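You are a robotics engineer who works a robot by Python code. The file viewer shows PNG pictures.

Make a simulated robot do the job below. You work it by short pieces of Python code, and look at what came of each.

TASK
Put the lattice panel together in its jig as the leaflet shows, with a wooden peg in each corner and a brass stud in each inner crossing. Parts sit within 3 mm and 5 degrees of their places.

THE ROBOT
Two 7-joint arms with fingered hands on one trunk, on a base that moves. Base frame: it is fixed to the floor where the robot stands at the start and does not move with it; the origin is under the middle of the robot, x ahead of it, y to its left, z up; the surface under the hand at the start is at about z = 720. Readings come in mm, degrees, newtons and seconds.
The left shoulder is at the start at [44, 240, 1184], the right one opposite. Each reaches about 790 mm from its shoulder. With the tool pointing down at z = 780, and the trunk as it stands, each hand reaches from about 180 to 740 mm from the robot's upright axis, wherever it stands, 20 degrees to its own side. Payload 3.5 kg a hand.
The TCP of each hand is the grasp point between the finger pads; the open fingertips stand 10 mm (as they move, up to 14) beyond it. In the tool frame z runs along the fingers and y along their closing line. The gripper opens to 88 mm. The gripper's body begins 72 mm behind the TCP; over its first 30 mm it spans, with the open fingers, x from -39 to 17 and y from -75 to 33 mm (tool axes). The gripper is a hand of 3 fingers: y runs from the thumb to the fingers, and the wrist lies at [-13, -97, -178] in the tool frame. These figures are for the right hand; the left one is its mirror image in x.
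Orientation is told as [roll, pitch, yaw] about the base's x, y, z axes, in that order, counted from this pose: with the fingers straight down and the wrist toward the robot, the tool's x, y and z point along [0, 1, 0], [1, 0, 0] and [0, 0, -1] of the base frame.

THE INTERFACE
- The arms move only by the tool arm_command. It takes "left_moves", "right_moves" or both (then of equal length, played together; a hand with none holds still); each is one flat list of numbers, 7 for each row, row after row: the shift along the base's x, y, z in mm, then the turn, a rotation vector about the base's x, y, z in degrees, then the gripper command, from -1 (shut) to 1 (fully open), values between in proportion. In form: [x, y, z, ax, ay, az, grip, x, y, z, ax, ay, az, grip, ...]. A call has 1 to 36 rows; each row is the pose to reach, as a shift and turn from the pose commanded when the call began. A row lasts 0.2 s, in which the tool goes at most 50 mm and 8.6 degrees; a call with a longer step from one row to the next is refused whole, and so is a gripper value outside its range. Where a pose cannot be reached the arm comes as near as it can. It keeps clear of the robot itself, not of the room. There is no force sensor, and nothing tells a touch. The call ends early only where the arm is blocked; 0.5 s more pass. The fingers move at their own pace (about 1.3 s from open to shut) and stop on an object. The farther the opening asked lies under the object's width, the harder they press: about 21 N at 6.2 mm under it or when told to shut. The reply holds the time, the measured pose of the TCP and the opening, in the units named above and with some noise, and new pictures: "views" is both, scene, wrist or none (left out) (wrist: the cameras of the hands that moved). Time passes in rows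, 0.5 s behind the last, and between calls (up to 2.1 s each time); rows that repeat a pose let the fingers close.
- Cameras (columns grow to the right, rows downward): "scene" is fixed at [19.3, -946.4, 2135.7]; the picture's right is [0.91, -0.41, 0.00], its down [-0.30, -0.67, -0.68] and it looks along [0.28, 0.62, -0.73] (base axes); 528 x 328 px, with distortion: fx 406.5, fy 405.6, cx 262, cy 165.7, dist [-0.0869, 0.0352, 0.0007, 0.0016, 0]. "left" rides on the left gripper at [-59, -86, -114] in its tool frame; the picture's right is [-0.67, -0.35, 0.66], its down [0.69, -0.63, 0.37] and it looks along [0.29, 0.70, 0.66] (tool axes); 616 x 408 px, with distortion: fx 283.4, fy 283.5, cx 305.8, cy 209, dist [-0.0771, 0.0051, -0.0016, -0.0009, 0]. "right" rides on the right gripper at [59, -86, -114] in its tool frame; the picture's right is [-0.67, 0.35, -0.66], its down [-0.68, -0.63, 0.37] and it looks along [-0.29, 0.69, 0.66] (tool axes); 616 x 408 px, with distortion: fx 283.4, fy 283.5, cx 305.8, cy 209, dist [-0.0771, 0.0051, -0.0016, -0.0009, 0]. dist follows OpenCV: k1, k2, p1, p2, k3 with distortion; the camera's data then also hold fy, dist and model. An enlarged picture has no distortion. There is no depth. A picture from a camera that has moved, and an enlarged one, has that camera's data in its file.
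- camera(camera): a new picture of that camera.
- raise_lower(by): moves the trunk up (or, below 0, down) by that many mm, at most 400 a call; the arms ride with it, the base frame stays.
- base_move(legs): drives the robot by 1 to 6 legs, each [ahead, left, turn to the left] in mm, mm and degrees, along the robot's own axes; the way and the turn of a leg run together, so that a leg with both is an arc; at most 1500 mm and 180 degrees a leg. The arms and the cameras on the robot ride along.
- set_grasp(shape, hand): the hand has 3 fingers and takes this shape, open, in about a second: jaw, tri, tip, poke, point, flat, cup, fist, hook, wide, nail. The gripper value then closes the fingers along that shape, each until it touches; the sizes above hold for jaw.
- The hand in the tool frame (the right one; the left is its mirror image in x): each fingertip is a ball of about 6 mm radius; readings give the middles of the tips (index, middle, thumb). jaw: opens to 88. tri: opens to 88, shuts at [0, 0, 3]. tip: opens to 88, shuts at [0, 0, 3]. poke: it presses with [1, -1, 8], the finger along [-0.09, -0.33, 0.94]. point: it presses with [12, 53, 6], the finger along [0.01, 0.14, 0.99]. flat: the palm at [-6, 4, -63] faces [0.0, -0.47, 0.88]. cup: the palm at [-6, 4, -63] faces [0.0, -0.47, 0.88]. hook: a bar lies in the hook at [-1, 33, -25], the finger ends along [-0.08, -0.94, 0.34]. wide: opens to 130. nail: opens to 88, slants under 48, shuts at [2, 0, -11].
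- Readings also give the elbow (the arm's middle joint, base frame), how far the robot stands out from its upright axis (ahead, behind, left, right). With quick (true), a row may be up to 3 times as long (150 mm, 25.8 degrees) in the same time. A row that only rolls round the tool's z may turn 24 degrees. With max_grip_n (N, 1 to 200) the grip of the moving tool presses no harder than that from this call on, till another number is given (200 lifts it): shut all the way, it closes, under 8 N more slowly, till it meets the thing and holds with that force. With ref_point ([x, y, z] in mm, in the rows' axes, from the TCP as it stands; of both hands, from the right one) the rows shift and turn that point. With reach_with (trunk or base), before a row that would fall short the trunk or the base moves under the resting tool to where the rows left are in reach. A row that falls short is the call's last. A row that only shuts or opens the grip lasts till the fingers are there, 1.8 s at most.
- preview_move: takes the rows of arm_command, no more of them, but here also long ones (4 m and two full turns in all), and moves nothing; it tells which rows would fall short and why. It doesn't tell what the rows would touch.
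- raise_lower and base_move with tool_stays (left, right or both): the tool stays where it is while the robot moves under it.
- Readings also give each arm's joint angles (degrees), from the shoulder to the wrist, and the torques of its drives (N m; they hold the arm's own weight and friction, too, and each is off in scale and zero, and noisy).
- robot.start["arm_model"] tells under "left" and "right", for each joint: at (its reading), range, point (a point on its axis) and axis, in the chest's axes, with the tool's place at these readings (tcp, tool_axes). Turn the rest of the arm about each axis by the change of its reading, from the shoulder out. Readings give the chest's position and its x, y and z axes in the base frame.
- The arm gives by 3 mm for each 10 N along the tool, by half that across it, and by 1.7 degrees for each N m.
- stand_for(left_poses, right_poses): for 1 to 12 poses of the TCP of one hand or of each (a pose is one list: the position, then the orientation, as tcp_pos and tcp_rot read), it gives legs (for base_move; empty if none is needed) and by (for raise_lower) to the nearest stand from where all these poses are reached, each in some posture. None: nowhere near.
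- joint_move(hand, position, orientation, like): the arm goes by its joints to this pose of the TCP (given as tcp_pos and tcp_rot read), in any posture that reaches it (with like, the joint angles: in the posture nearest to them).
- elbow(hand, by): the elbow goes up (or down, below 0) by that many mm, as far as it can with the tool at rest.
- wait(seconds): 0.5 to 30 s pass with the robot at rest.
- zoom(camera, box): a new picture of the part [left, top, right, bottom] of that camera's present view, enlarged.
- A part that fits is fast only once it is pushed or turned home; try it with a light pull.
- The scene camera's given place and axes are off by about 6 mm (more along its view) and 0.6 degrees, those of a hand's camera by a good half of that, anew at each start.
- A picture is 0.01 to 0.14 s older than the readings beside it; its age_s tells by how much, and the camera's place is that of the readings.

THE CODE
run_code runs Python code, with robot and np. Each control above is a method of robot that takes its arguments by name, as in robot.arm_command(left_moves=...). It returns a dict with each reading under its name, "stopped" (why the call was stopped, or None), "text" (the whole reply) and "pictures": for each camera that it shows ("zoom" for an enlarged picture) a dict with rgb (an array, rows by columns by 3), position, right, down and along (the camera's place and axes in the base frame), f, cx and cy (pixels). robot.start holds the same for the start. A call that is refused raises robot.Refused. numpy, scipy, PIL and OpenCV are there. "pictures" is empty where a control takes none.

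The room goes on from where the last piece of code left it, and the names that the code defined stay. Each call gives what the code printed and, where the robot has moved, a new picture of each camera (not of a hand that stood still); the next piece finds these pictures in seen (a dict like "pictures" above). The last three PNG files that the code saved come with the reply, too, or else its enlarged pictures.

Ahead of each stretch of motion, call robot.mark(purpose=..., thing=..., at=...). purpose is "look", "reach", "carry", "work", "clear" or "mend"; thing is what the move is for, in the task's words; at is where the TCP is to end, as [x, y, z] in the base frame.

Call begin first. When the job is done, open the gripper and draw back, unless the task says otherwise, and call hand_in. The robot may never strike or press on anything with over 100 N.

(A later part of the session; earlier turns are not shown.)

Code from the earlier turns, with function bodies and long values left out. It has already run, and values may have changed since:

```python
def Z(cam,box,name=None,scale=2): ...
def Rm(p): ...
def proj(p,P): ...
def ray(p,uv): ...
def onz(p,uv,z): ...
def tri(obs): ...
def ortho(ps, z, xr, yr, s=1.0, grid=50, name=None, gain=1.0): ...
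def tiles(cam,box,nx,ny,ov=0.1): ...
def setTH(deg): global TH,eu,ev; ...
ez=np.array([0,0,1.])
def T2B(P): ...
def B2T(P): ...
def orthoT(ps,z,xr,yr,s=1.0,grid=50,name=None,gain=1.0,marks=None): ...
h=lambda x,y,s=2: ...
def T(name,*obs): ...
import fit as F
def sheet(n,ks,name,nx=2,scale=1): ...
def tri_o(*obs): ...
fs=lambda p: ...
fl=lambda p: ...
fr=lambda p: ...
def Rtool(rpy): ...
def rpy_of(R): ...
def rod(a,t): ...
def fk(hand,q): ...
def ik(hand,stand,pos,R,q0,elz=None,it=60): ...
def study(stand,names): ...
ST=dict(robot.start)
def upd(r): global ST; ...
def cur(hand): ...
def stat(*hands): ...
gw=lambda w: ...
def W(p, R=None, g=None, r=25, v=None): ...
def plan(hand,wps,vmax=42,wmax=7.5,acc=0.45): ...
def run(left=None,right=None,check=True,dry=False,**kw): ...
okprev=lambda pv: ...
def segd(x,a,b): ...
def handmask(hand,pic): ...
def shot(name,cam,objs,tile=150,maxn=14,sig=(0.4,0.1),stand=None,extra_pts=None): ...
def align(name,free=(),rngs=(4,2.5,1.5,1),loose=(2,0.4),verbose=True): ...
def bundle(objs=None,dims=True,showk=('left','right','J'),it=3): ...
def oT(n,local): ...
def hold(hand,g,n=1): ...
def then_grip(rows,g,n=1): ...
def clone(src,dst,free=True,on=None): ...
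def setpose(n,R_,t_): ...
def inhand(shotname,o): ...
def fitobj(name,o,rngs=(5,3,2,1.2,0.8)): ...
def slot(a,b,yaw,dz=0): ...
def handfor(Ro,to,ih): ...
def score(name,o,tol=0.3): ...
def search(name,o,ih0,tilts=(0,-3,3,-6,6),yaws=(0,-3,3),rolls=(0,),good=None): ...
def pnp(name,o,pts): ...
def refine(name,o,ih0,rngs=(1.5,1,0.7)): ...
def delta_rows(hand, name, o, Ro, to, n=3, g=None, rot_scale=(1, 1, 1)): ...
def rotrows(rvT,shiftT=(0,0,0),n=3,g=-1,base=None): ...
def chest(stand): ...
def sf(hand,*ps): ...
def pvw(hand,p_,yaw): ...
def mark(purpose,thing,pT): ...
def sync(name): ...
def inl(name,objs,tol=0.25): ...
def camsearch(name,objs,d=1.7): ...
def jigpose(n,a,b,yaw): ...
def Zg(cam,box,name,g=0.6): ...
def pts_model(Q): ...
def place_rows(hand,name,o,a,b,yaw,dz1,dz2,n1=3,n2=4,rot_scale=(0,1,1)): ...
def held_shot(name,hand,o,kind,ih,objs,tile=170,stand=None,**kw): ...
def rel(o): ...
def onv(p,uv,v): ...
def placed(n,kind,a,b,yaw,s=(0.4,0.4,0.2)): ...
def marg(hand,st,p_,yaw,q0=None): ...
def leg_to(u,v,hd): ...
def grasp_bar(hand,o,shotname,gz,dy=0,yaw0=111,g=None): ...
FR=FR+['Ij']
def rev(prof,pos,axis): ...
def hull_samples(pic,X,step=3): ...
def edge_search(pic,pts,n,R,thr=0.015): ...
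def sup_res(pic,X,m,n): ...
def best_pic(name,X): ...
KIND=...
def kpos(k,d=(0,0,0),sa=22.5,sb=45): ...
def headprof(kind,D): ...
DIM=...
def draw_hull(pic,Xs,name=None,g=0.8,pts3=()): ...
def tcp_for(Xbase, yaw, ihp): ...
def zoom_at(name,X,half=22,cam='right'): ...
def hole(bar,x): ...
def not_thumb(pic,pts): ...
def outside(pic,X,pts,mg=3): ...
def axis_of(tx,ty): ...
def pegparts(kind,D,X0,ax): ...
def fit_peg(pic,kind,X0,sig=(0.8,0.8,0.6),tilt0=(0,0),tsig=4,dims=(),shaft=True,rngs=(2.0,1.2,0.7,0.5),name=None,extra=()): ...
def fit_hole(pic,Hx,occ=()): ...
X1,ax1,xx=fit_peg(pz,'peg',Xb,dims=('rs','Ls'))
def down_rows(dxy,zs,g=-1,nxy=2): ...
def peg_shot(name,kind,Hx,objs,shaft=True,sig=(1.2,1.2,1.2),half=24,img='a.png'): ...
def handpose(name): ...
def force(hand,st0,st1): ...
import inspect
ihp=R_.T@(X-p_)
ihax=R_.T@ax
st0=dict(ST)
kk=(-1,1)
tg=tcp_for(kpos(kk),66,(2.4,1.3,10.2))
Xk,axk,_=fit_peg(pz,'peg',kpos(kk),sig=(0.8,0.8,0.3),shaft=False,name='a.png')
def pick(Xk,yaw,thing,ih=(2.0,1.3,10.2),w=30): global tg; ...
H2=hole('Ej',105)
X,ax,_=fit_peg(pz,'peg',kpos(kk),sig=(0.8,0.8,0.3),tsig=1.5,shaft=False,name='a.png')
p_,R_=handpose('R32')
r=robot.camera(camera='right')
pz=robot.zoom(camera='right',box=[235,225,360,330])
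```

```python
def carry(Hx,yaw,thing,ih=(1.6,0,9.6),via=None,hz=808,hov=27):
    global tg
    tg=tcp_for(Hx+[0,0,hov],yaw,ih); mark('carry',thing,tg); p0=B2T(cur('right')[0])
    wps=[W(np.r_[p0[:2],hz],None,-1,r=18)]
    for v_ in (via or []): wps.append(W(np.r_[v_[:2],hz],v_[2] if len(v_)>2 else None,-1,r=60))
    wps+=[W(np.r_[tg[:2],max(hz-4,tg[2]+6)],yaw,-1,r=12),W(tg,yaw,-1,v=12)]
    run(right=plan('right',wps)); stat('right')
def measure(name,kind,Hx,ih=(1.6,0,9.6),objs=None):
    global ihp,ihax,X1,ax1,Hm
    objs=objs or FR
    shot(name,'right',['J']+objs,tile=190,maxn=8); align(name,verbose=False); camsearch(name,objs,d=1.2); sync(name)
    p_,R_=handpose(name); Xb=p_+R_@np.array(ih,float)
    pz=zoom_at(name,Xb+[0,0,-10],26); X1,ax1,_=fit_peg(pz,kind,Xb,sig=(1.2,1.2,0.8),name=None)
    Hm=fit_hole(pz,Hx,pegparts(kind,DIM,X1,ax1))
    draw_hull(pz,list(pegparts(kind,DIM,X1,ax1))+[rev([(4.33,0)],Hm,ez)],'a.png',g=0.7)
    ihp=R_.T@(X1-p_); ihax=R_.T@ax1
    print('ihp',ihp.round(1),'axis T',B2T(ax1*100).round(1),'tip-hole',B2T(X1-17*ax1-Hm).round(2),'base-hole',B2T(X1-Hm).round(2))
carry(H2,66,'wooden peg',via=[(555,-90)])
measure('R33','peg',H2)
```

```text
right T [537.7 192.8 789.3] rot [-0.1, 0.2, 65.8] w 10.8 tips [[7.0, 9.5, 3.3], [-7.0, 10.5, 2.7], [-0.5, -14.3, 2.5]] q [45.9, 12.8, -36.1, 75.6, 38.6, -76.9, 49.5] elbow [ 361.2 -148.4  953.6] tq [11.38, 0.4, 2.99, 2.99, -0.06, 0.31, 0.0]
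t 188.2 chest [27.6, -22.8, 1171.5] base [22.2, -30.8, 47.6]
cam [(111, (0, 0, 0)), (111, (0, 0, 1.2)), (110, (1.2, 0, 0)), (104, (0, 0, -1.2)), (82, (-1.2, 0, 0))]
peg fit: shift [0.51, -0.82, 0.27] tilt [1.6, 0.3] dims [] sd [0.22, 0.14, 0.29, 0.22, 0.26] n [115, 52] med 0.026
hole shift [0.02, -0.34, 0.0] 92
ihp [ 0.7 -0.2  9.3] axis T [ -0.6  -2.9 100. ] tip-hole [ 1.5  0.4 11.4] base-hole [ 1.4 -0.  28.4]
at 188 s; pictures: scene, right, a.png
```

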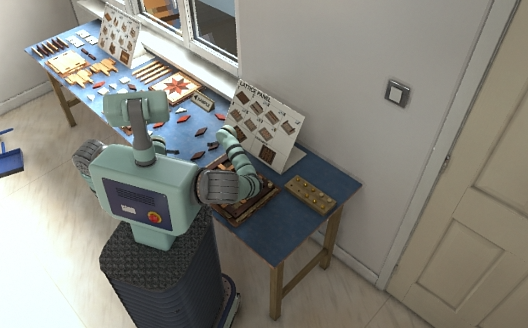

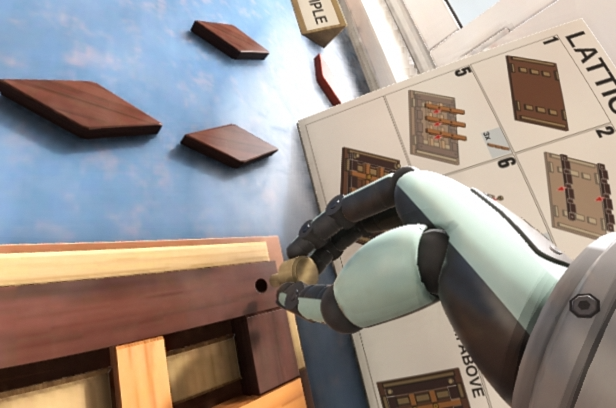

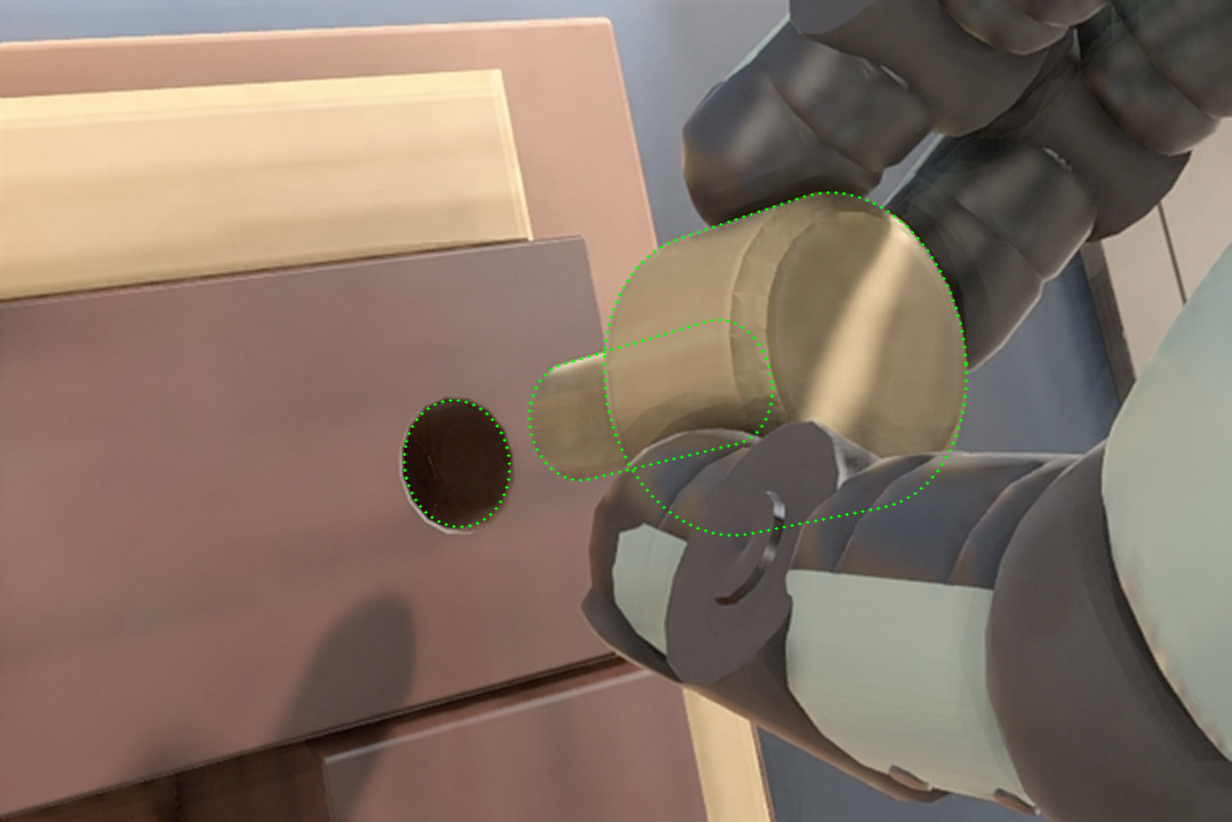

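```python
stat('right'); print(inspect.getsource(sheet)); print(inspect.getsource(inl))
print({o:len(v['m']) if isinstance(v,dict) and 'm' in v else None for o,v in F.SH['R33']['obs'].items()})
sheet('R33')
```

```text
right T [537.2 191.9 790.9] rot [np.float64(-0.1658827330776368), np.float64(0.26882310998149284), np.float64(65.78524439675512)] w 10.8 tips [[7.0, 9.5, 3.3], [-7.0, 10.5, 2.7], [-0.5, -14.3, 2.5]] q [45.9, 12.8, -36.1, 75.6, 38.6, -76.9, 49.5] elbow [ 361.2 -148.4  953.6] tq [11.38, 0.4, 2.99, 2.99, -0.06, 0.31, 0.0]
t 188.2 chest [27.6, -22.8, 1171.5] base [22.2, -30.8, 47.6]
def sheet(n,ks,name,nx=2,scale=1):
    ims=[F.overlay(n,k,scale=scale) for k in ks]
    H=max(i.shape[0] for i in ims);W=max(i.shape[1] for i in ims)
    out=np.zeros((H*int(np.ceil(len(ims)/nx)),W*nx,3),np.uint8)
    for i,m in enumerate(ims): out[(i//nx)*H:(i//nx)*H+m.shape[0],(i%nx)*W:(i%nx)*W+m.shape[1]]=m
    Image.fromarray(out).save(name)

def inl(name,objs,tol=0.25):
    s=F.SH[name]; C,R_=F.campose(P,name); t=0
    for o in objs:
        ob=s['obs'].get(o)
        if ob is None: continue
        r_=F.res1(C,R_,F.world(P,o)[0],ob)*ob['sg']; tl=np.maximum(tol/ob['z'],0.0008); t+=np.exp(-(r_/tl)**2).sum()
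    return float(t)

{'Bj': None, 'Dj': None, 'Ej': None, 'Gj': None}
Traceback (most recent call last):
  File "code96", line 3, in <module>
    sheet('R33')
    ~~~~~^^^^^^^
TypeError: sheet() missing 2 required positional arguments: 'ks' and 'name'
at 188 s; pictures: none, as the robot has not moved
```

```python
n=len(F.SH['R33']['pics']); print(n, list(F.SH['R33'].keys()))
sheet('R33',range(min(n,6)),'a.png',nx=2)
```

```text
5 ['cam', 'pics', 'objs', 'masks', 'w', 'obs', 'stand', 'full', 'st']
at 188 s; pictures: a.png
```

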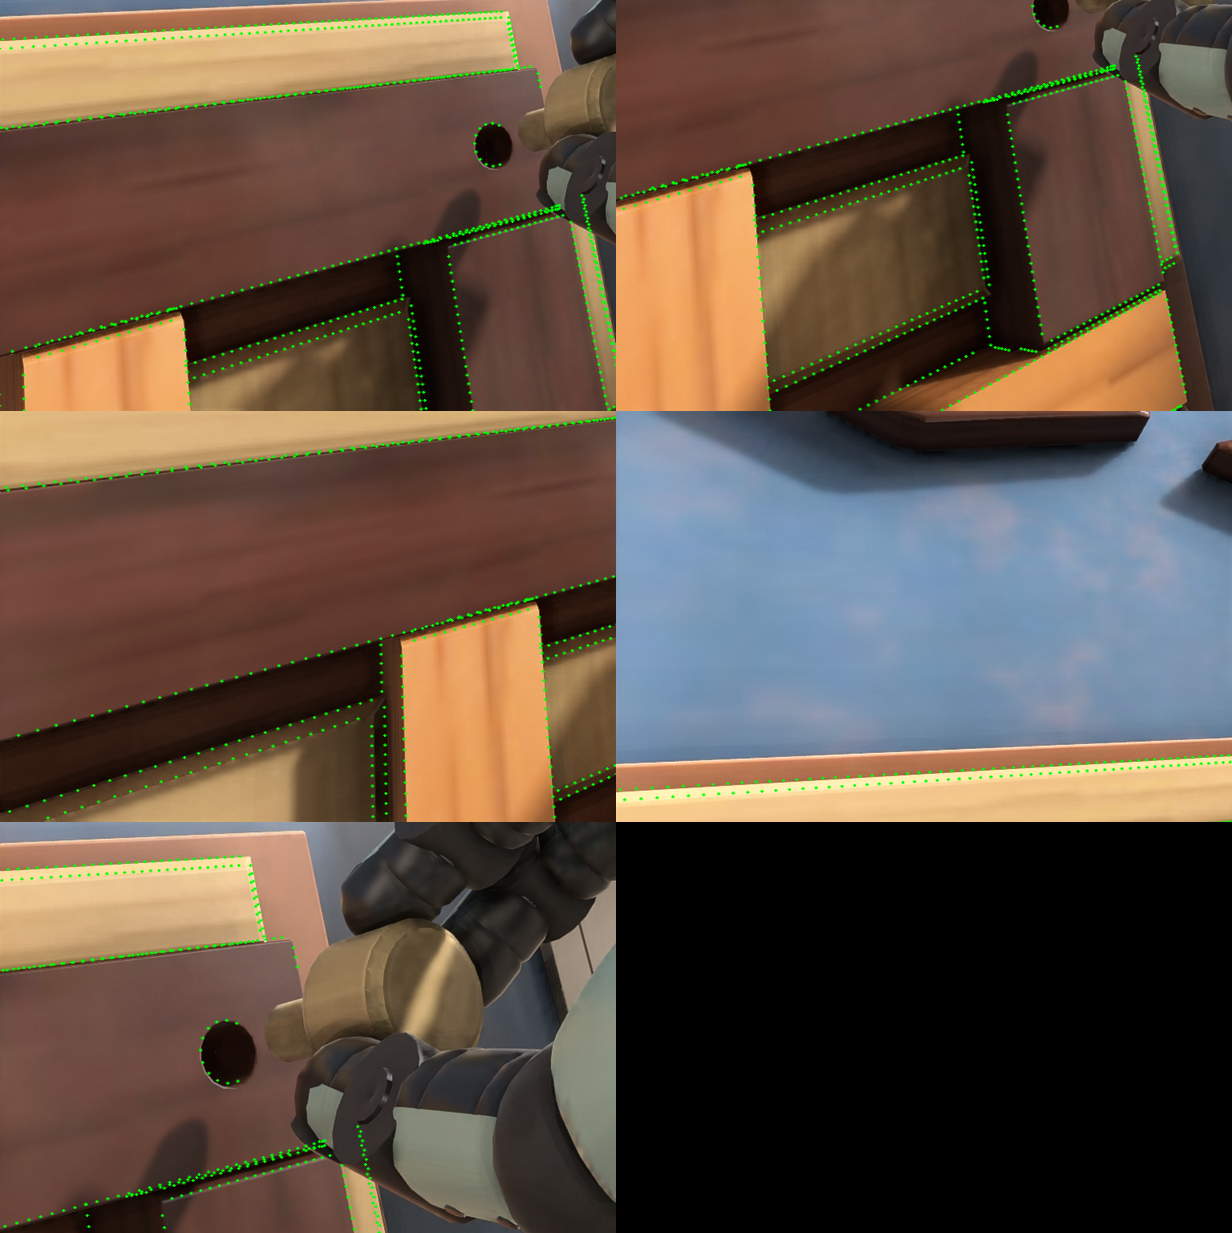

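```python
def tip_in(thing,depth=5.0,bias=(0,0,0)):
    global st0,left_mm
    st0=dict(ST); d=Hm-(X1-17*ax1)+T2B(bias); h=(X1-Hm)[2]; z=h-17+depth; left_mm=h-z
    mark('carry',thing,B2T(cur('right')[0]+np.r_[d[:2],-h]))
    run(right=down_rows(d,-np.array([0.17,0.42,0.65,0.84,1.0])*z)); stat('right'); print('force',force('right',st0,ST))
tip_in('wooden peg',bias=(-0.2,0,0))
pz,X,ax=peg_shot('R34','peg',Hm,['J']+FR,shaft=False,sig=(0.8,0.8,0.8))
```

```text
right T [534.9 192.8 773.9] rot [-0.1, 0.2, 65.8] w 10.9 tips [[7.0, 9.5, 3.3], [-7.0, 10.5, 2.7], [-0.5, -14.3, 2.5]] q [45.1, 12.4, -37.1, 73.7, 36.8, -73.9, 48.8] elbow [ 358.5 -152.3  949.3] tq [11.11, 0.18, 3.08, 3.31, -0.04, 0.34, 0.05]
t 189.5 chest [27.6, -22.7, 1171.5] base [22.2, -30.8, 47.6]
force [ 1.3  1.1 -1. ]
cam [(96, (0, 0, 0)), (96, (0, 0, 1.2)), (90, (0, 0, -1.2)), (80, (1.2, 0, 0)), (67, (-1.2, 0, 0))]
peg fit: shift [-0.02, -0.09, 0.16] tilt [1.7, -0.2] dims [] sd [0.4, 0.28, 0.4, 1.01, 1.45] n [119] med 0.012
base - hole [-1.05, -0.61, 13.0] in hand [0.6, -0.3, 9.2]
at 189 s; pictures: scene, right, a.png
```

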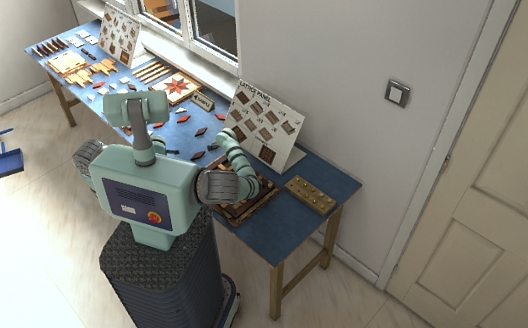

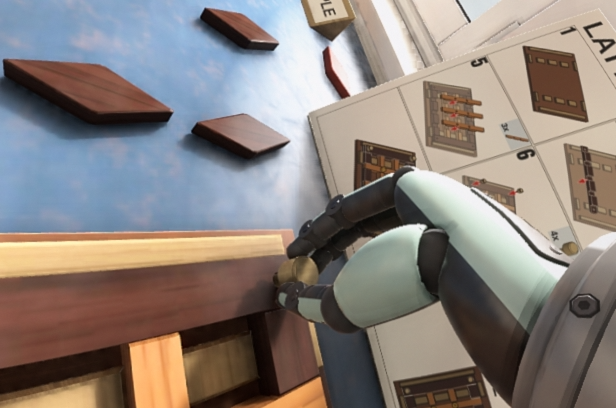

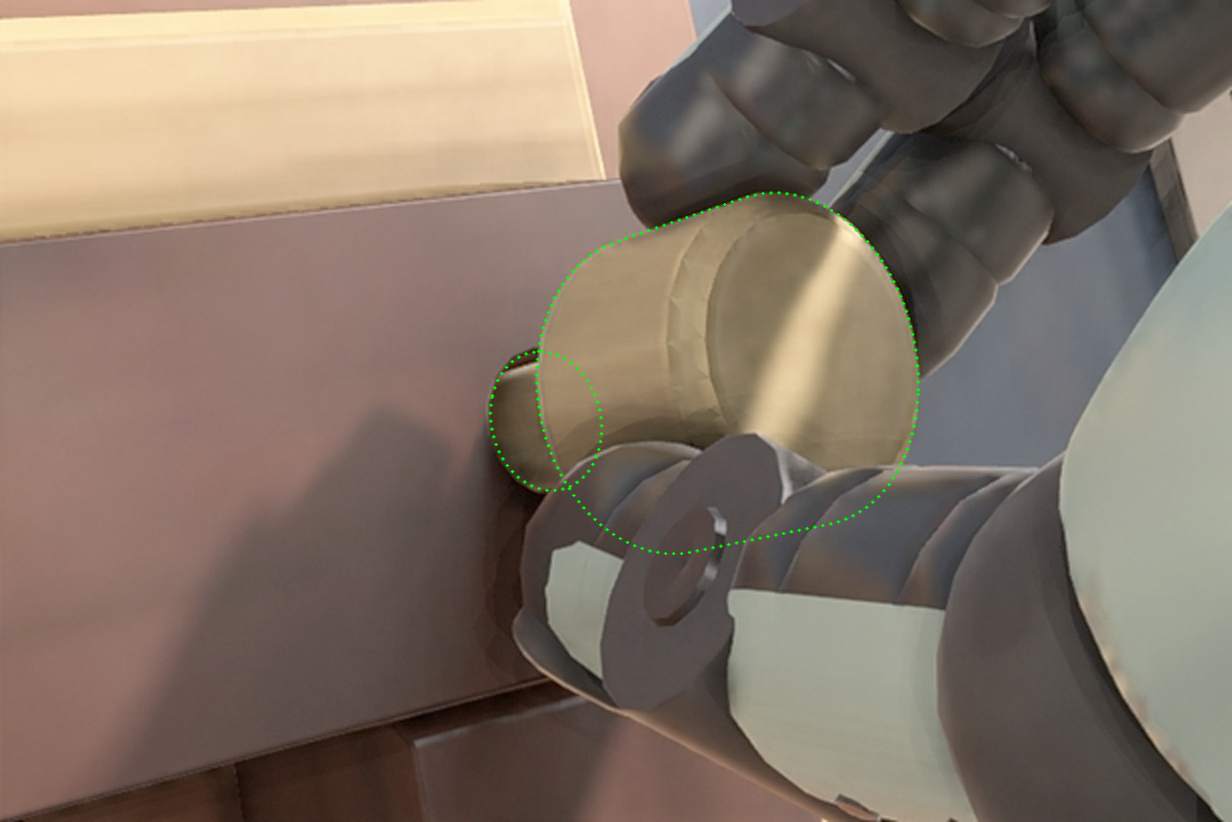

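```python
def home(thing,h,d=(0,0,0),over=2.0):
    z=h+over; mark('work',thing,B2T(cur('right')[0])+np.array(d)-[0,0,h])
    run(right=down_rows(T2B(d),-np.array([0.22,0.5,0.74,0.9,1.0])*z,nxy=3)); stat('right'); print('force',force('right',st0,ST))
home('wooden peg',12.5,(0.4,0.5,0))
pz,X,ax=peg_shot('R35','peg',Hm,['J']+FR,shaft=False,sig=(0.8,0.8,1.2)); H2m=Hm.copy()
```

```text
right T [535.5 193.9 761.9] rot [-0.1, 0.1, 65.8] w 11.9 tips [[7.1, 10.2, 2.7], [-7.0, 10.5, 2.7], [-0.3, -13.6, 2.2]] q [45.1, 11.9, -37.7, 71.1, 35.6, -70.8, 47.8] elbow [ 356.3 -147.9  947.1] tq [9.0, -0.26, 2.11, 1.74, 0.3, -0.03, -0.07]
t 190.6 chest [28.1, -23.5, 1171.3] base [22.2, -30.8, 47.6]
force [ 1.1 -0.5  4.4]
cam [(86, (1.2, 0, 0)), (86, (0, 0, 1.2)), (85, (0, 0, 0)), (68, (-1.2, 0, 0)), (59, (0, -1.2, 0))]
peg fit: shift [0.01, 0.09, 0.16] tilt [1.0, 0.6] dims [] sd [0.42, 0.27, 0.4, 0.87, 1.66] n [120] med 0.032
base - hole [-0.54, 0.27, 1.15] in hand [0.7, -0.2, 9.2]
at 191 s; pictures: scene, right, a.png
```

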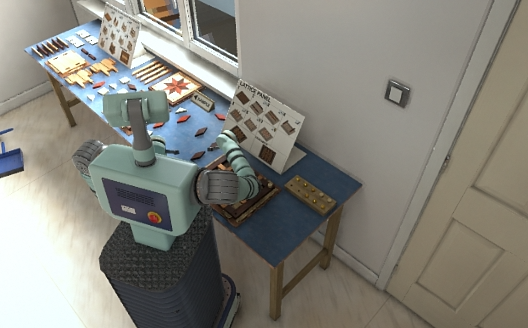

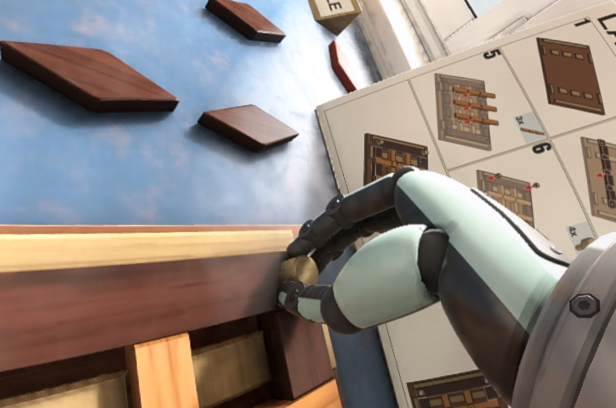

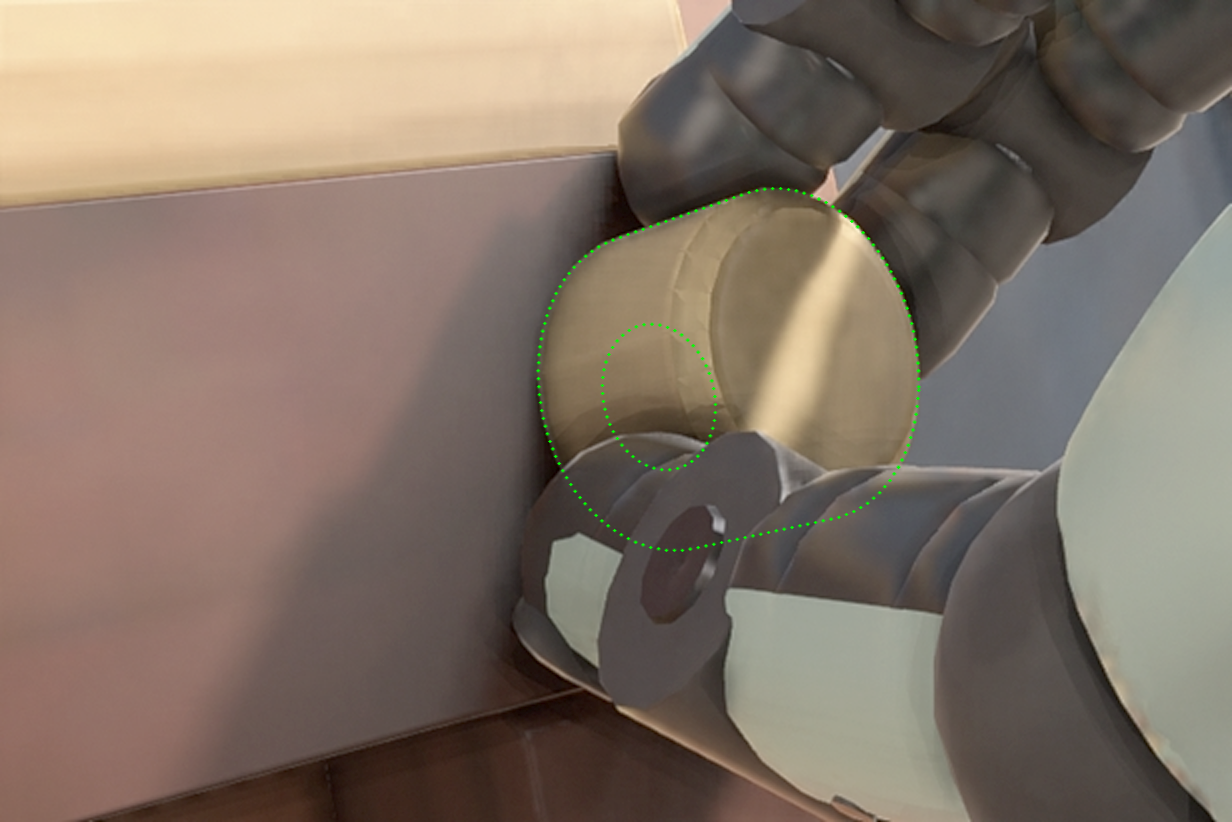

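```python
def release_go(k,yaw,thing,prev,via=None,hz=800,w=30,hov=28):
    global tg,kk
    p0=B2T(cur('right')[0]); mark('clear',prev,p0+[0,0,1.5])
    run(right=np.array([[0,0,1.5,0,0,0,-1],[0,0,1.5,0,0,0,gw(28)]],float))
    kk=k; tg=tcp_for(kpos(k),yaw,(2.0,1.3,10.2)); p0=B2T(cur('right')[0])
    mark('reach',thing,tg+[0,0,hov])
    wps=[W(np.r_[p0[:2],hz],None,gw(28),r=14,v=22)]
    for v_ in (via or []): wps.append(W(np.r_[v_[:2],hz],v_[2] if len(v_)>2 else None,gw(w),r=60))
    wps+=[W(np.r_[tg[:2],hz-4],yaw,gw(w),r=12),W(tg+[0,0,hov],yaw,gw(w))]
    run(right=plan('right',wps)); stat('right')
def look_block(name,k):
    global Xk
    shot(name,'right',['K','Bj','Fj','J'],tile=170); align(name,verbose=False); camsearch(name,['K','Bj','Fj'],d=1.2); sync(name); print('sync',B2T(cur('right')[0]))
    pz=zoom_at(name,kpos(k)+[0,0,5],24); Xk,axk,_=fit_peg(pz,KIND[k],kpos(k),sig=(1.0,1.0,0.2),tsig=0.3,shaft=False,name='a.png')
release_go((1,-1),66,'wooden peg','wooden peg',via=[(560,-90)])
look_block('R36',kk)
```

```text
right T [ 659.6 -286.5  780. ] rot [-0.1, 0.0, 65.8] w 29.6 tips [[6.9, 20.7, 3.4], [-6.9, 20.8, 2.9], [-0.1, -22.3, 2.8]] q [12.0, 60.1, -7.0, 74.3, 96.4, -56.7, -19.2] elbow [ 326.1 -436.3 1015.1] tq [6.06, 11.9, 4.93, 1.77, 0.29, 0.4, 0.05]
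t 196.0 chest [27.9, -24.3, 1172.0] base [22.2, -30.8, 47.6]
cam [(142, (0, 0, 0)), (142, (0, -1.2, 0)), (142, (0, 0, 1.2)), (142, (0, 0, -1.2)), (141, (0, 1.2, 0))]
sync [ 659.8 -288.3  780.1]
peg fit: shift [-0.38, 0.08, 0.38] tilt [0.2, 0.2] dims [] sd [0.1, 0.07, 0.16, 0.25, 0.28] n [170] med 0.069
at 196 s; pictures: scene, right, a.png
```

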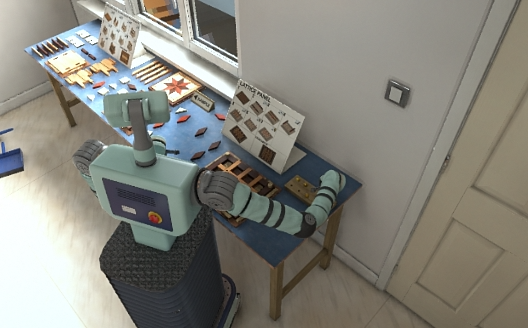

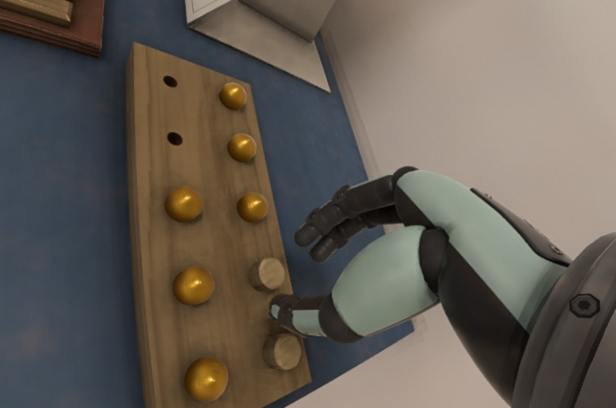

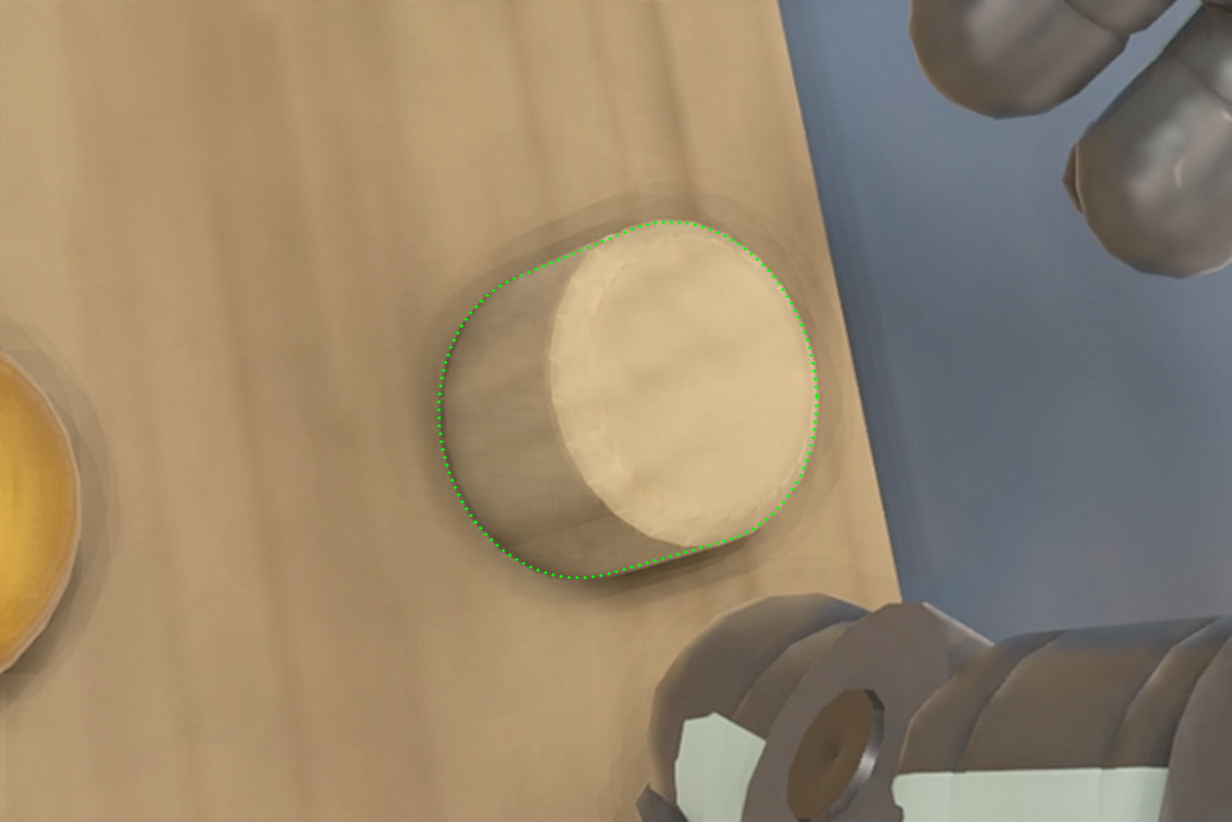

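```python
pick(np.r_[Xk[:2],kpos(kk)[2]],66,'wooden peg',ih=(2.2,1.6,11.0))
def gripok():
    t=np.array(ST['right_fingertips']); return 10<ST['right_gripper_width']<18 and abs(t[0,1]-t[1,1])<5 and min(t[0,1],t[1,1])>7 and t[2,1]<-10
def lift(thing):
    mark('carry',thing,tg+[0,0,26]); run(right=down_rows(np.zeros(3),[1,3.5,8,15,22,26])); stat('right')
if gripok(): lift('wooden peg')
pz=robot.zoom(camera='right',box=[235,225,360,330])
H3=hole('Ej',-105); print(B2T(H3)); print(pvw('right',tcp_for(H3+[0,0,27],66,(2.4,1.3,9)),66)); stat('left')
```

```text
right T [ 659.3 -284.4  754. ] rot [0.5, -0.3, 66.3] w 11.8 tips [[6.9, 12.0, 4.0], [-6.7, 11.1, 3.1], [0.7, -12.3, 1.5]] q [12.9, 56.8, -7.5, 70.3, 96.3, -55.3, -24.0] elbow [ 324.9 -422.6 1003.9] tq [6.54, 10.76, 4.87, 1.65, 0.24, 0.28, 0.02]
t 198.6 chest [27.9, -24.3, 1172.0] base [22.2, -30.8, 47.6]
right T [ 658.9 -283.7  779.3] rot [0.5, -0.2, 66.3] w 10.2 tips [[6.9, 12.0, 4.0], [-7.4, 11.1, 2.8], [0.2, -13.0, 3.1]] q [12.0, 60.0, -7.0, 74.5, 97.0, -56.9, -19.5] elbow [ 325.2 -434.4 1017.9] tq [6.6, 11.52, 5.15, 1.51, 0.45, 0.29, 0.0]
t 200.2 chest [27.9, -24.3, 1172.0] base [22.2, -30.8, 47.6]
[325.2 191.3 753.2]
every row is in reach
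left T [260.8 298.3 849.9] rot [0.5, 0.2, 79.4] w 27.6 tips [[-5.5, 20.4, 3.8], [9.3, 20.7, 4.1], [0.2, -22.0, 3.4]] q [7.6, 8.3, -23.1, 132.7, 28.4, -138.8, 99.5] elbow [-40.2 243.6 868.1] tq [4.66, -0.81, 0.47, 4.53, -0.22, -0.05, -0.03]
t 200.2 chest [27.9, -24.3, 1172.0] base [22.2, -30.8, 47.6]
at 200 s; pictures: scene, right, 863_zoom.png
```

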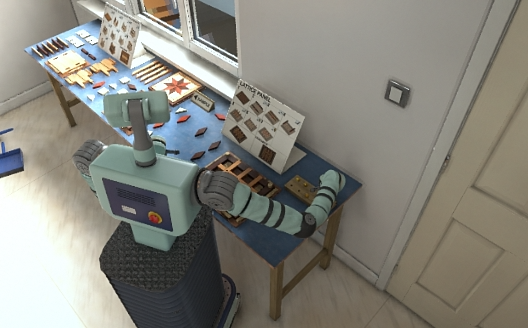

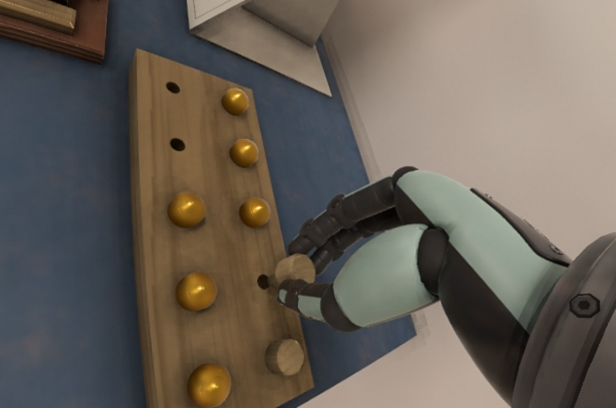

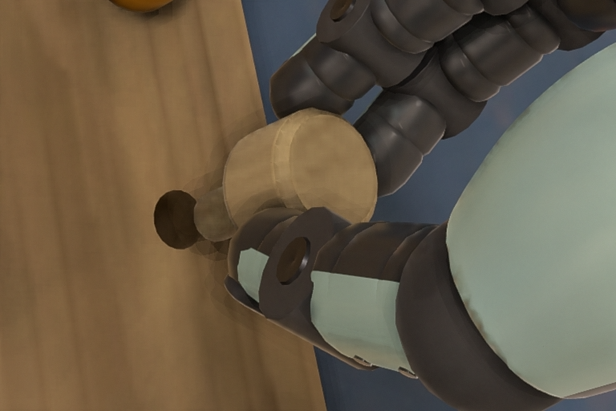

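```python
for p_,yw in [((235,385,865),79),((220,380,870),85),((240,400,860),80),((200,400,870),90)]:
    print(p_,yw,pvw('left',p_,yw))
```

```text
(235, 385, 865) 79 every row is in reach
(220, 380, 870) 85 every row is in reach
(240, 400, 860) 80 every row is in reach
(200, 400, 870) 90 every row is in reach
at 200 s; pictures: scene
```

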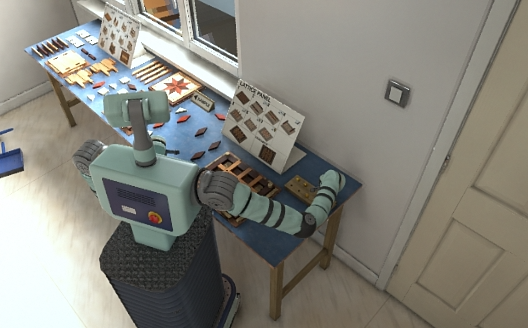

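```python
def carry(Hx,yaw,thing,ih=(2.0,1.0,9.8),via=None,hz=808,hov=27,left=None):
    global tg
    tg=tcp_for(Hx+[0,0,hov],yaw,ih); mark('carry',thing,tg); p0=B2T(cur('right')[0])
    wps=[W(np.r_[p0[:2],hz],None,-1,r=18)]
    for v_ in (via or []): wps.append(W(np.r_[v_[:2],hz],v_[2] if len(v_)>2 else None,-1,r=60))
    wps+=[W(np.r_[tg[:2],max(hz-4,tg[2]+6)],yaw,-1,r=12),W(tg,yaw,-1,v=12)]
    run(right=plan('right',wps),left=left); stat('right')
carry(H3,66,'wooden peg',left=plan('left',[W((215,395,865),88,1,v=22)]))
measure('R37','peg',H3,ih=(2.2,1.2,10.0)); print('sync',B2T(cur('right')[0]),'target',tg)
```

```text
right T [323.7 189.7 791. ] rot [-0.2, 0.0, 66.1] w 10.2 tips [[7.2, 10.8, 3.5], [-7.4, 11.1, 2.8], [0.2, -13.0, 3.1]] q [30.0, 6.4, -54.7, 104.8, 28.0, -103.1, 79.0] elbow [ 281.5 -166.3  896.1] tq [7.02, -3.16, 2.81, 3.53, -0.16, 0.19, -0.02]
t 204.7 chest [26.4, -24.5, 1172.0] base [22.2, -30.8, 47.6]
cam [(309, (-1.2, 0, 0)), (308, (0, 0, 0)), (308, (0, 0, 1.2)), (308, (0, 0, -1.2)), (306, (1.2, 0, 0))]
peg fit: shift [0.08, -1.11, -1.2] tilt [-1.2, -1.6] dims [] sd [0.2, 0.12, 0.27, 0.23, 0.24] n [123, 54] med 0.046
hole shift [-0.22, 0.3, 0.0] 73
ihp [ 1.4  0.5 11.2] axis T [-1.9  3.  99.9] tip-hole [-0.6 -2.1  9.7] base-hole [-0.9 -1.5 26.7]
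sync [324.7 188.9 791.2] target [325.9 189.2 790. ]
at 205 s; pictures: scene, right, left, a.png
```

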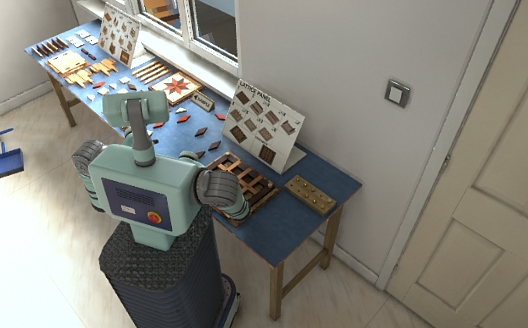

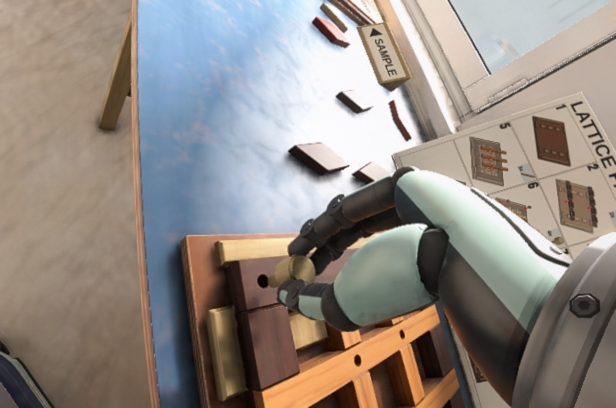

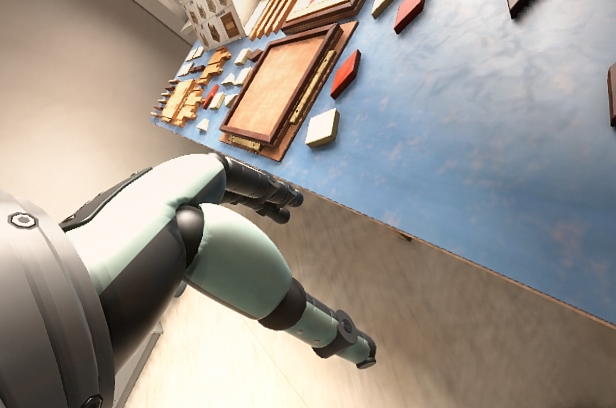

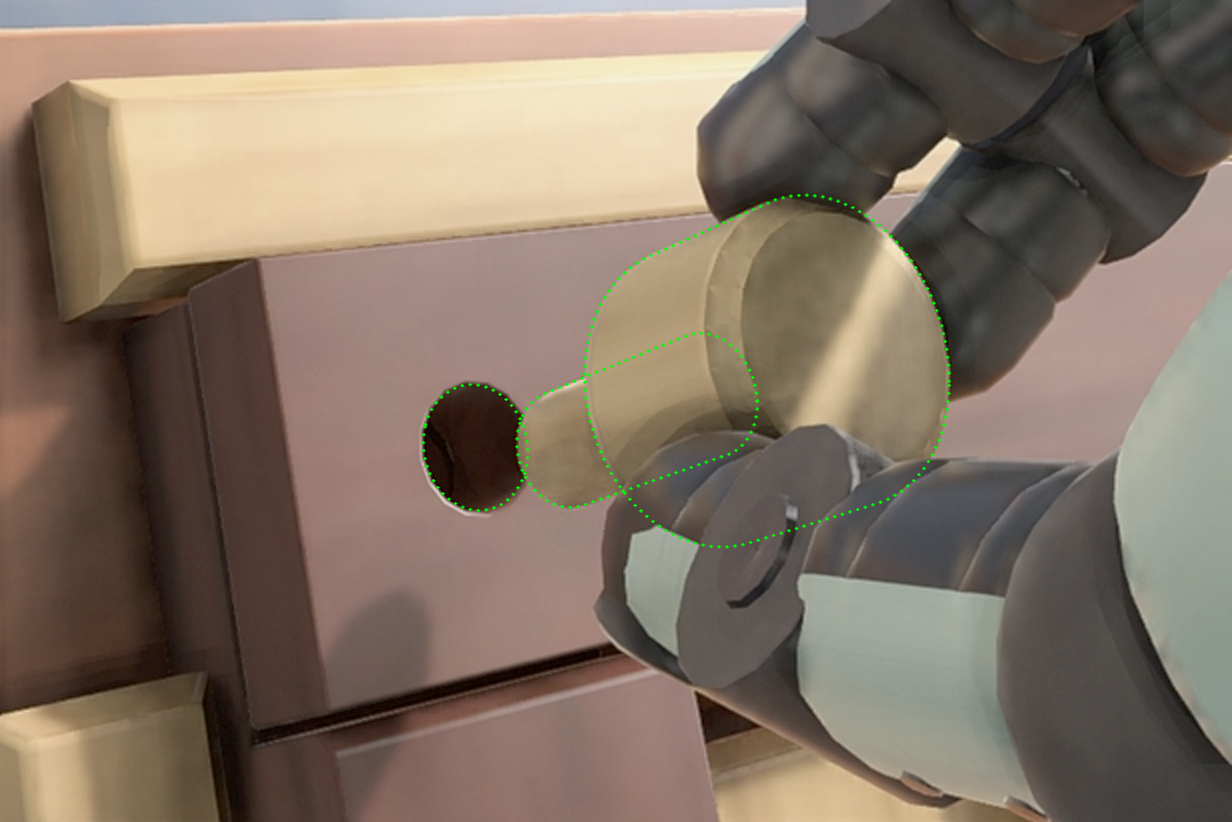

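```python
tip_in('wooden peg',bias=(0,-0.1,0))
pz,X,ax=peg_shot('R38','peg',Hm,['J']+FR,shaft=False,sig=(0.8,0.8,0.8))
```

```text
right T [325.9 190.5 776.5] rot [-0.2, 0.0, 66.1] w 10.2 tips [[7.2, 10.8, 3.5], [-7.4, 11.1, 2.8], [0.2, -13.0, 3.1]] q [30.7, 7.5, -56.3, 102.5, 26.8, -99.6, 79.6] elbow [ 285.2 -167.9  897.8] tq [7.05, -3.61, 2.63, 3.23, -0.27, 0.07, 0.06]
t 206.1 chest [26.4, -24.6, 1172.2] base [22.2, -30.8, 47.6]
force [-0.1 -1.7  1.2]
cam [(285, (0, 0, -1.2)), (284, (0, 0, 0)), (282, (1.2, 0, 0)), (282, (-1.2, 0, 0)), (268, (0, 0, 1.2))]
peg fit: shift [0.3, 0.26, -0.41] tilt [0.7, -1.0] dims [] sd [0.33, 0.23, 0.32, 1.07, 1.42] n [130] med 0.037
base - hole [0.71, -0.7, 12.05] in hand [1.3, 0.9, 11.6]
at 206 s; pictures: scene, right, a.png
```

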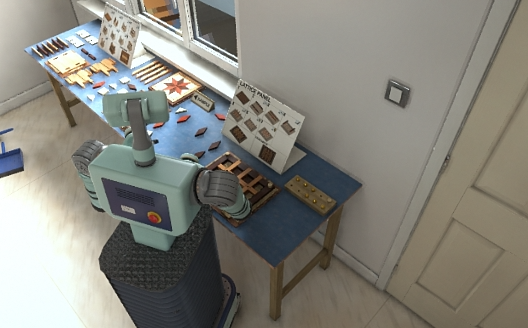

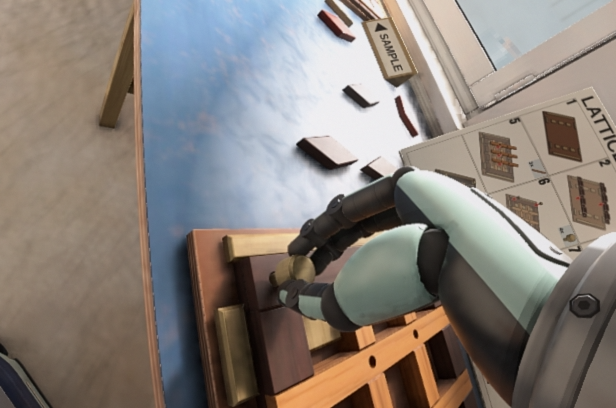

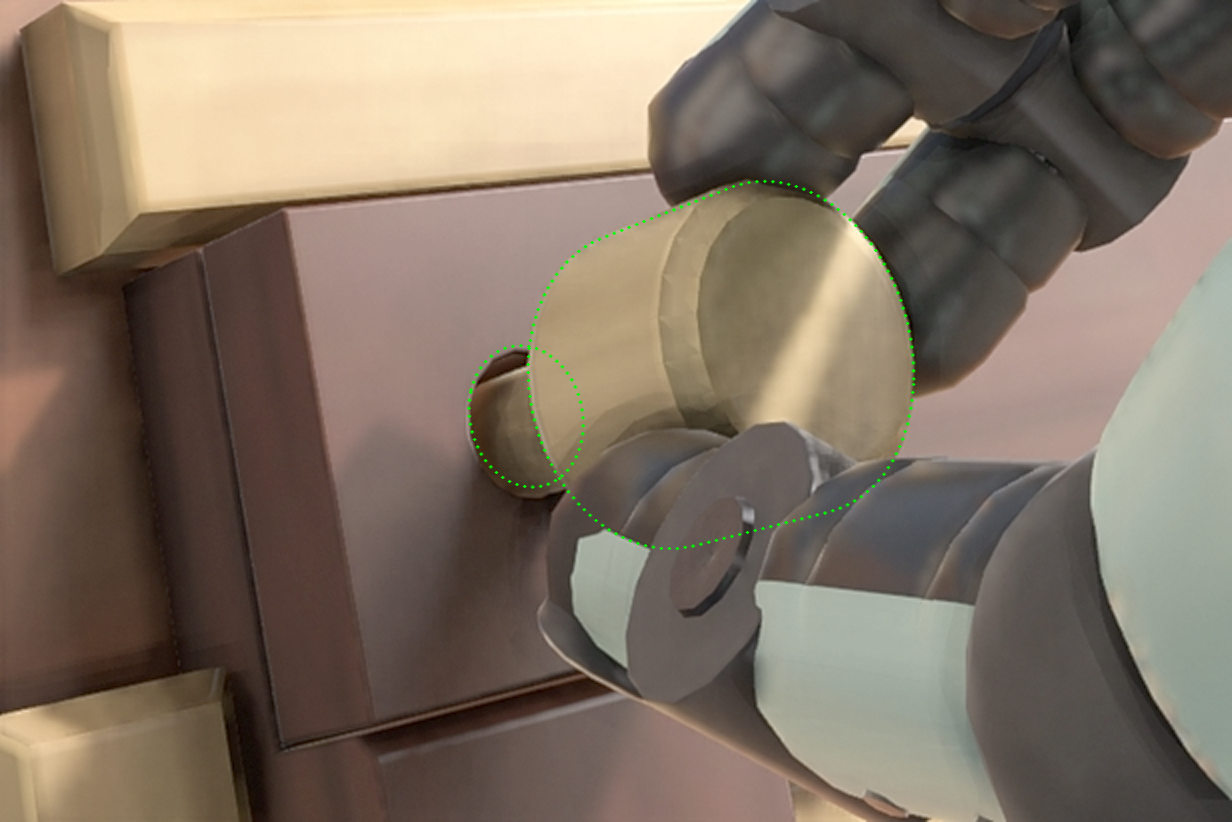

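```python
home('wooden peg',12.1,(-0.4,0.7,0))
pz,X,ax=peg_shot('R39','peg',Hm,['J']+FR,shaft=False,sig=(0.8,0.8,1.2)); H3m=Hm.copy()
H4=hole('Fj',-105); print(B2T(H4))
for yw in (66,80,90,100,111): print(yw,pvw('right',tcp_for(H4+[0,0,27],yw,(2.4,1.3,10)),yw),'|',pvw('right',tcp_for(H4+[0,0,45],yw,(2.4,1.3,10)),yw),'|',pvw('right',tcp_for(H4,yw,(2.4,1.3,9)),yw))
```

```text
right T [324.1 192.2 764.6] rot [-0.2, 0.0, 66.1] w 10.3 tips [[7.2, 10.8, 3.5], [-7.4, 11.1, 2.8], [0.2, -13.0, 3.1]] q [30.5, 7.7, -57.5, 100.6, 25.1, -96.6, 79.6] elbow [ 286.6 -170.3  897.6] tq [6.59, -3.29, 1.87, 2.45, 0.09, 0.18, 0.02]
t 207.3 chest [26.4, -24.9, 1172.2] base [22.2, -30.8, 47.6]
force [ 0.1 -2.9  4.2]
cam [(250, (0, 0, 0)), (250, (-1.2, 0, 0)), (248, (1.2, 0, 0)), (228, (0, 0, -1.2)), (137, (0, 0, 1.2))]
peg fit: shift [0.51, 0.03, -0.21] tilt [-0.2, -2.0] dims [] sd [0.32, 0.24, 0.32, 1.12, 1.43] n [129] med 0.037
base - hole [-0.02, -0.16, -0.01] in hand [1.0, 0.8, 11.4]
[326.4 -88.4 753.2]
66 every row is in reach | right hand would fall short: row 1 (row 1: joint 4 at its end (1 is at the shoulder); short by 21.0 mm and 0.0 degrees; the last pose is in reach with the trunk moved by 50.0 mm; with reach_with the robot looks for a place from which the rows are in reach) | every row is in reach
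80 every row is in reach | every row is in reach | every row is in reach
90 every row is in reach | every row is in reach | every row is in reach
100 every row is in reach | every row is in reach | every row is in reach
111 every row is in reach | every row is in reach | every row is in reach
at 207 s; pictures: scene, right, a.png
```

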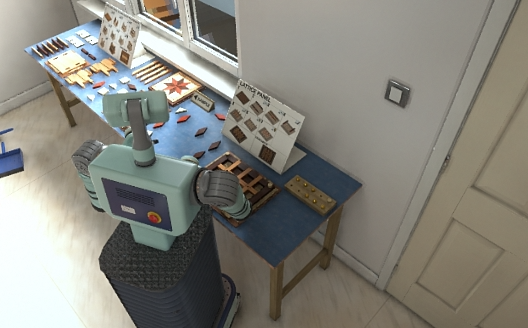

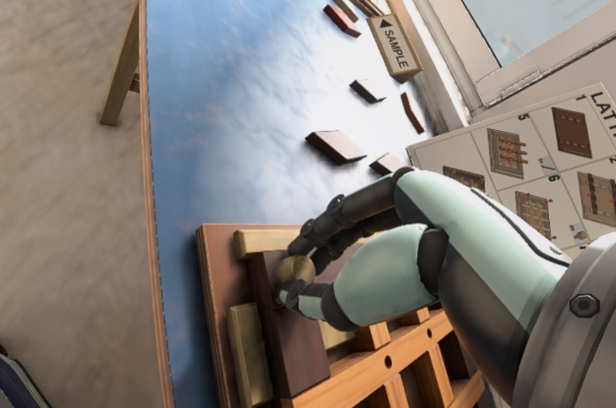

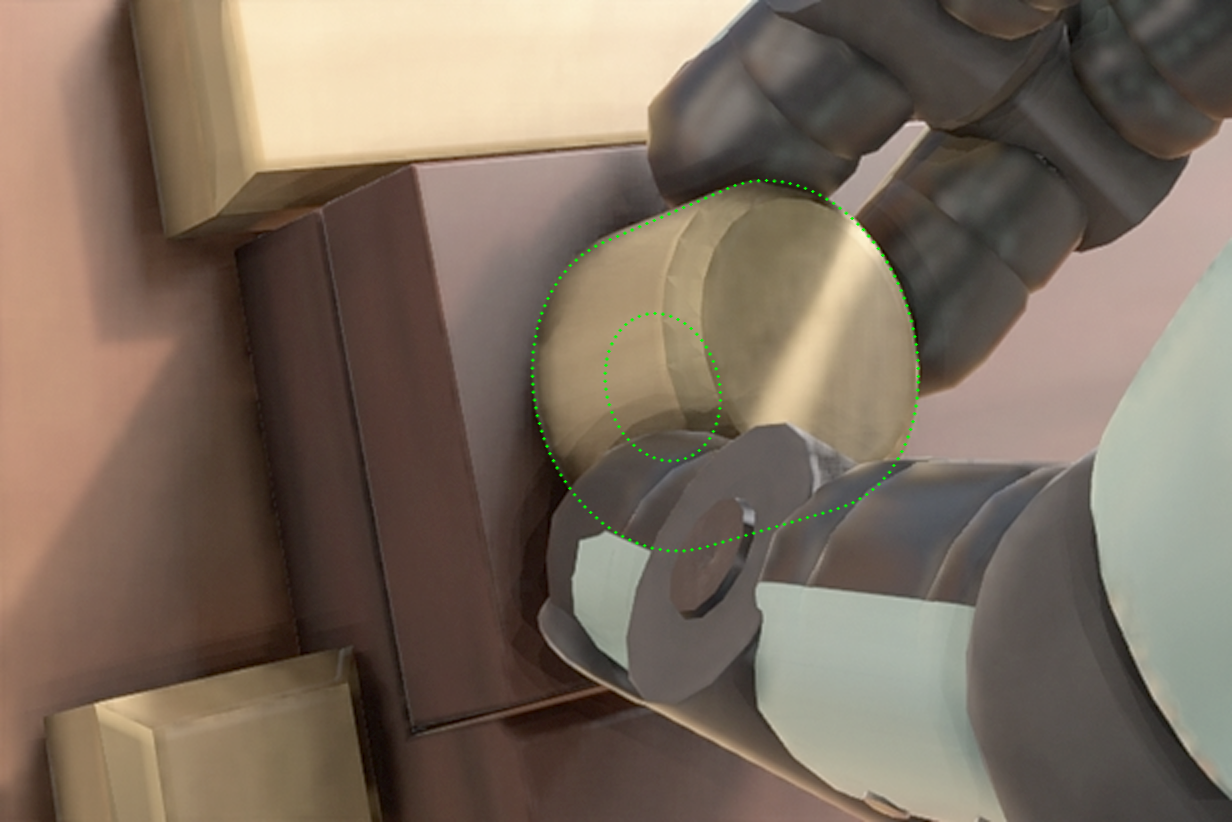

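```python
release_go((1,-2),66,'wooden peg','wooden peg')
look_block('R40',kk)
```

```text
right T [ 660.4 -330.8  779.6] rot [-0.1, 0.0, 66.1] w 27.3 tips [[7.2, 20.6, 3.7], [-8.6, 20.4, 3.8], [0.0, -20.8, 3.2]] q [13.5, 71.6, -22.5, 69.0, 116.9, -45.4, -33.9] elbow [ 335.6 -455.1 1068.8] tq [5.75, 13.05, 5.22, 0.42, 0.34, 0.3, 0.06]
t 213.5 chest [28.9, -26.3, 1172.2] base [22.2, -30.8, 47.6]
cam [(159, (0, 0, 0)), (159, (0, -1.2, 0)), (159, (0, 0, 1.2)), (159, (0, 0, -1.2)), (134, (0, 1.2, 0))]
sync [ 660.1 -331.2  780.3]
peg fit: shift [-0.33, 0.13, 0.31] tilt [0.2, 0.2] dims [] sd [0.1, 0.07, 0.17, 0.25, 0.28] n [158] med 0.070
at 214 s; pictures: scene, right, a.png
```

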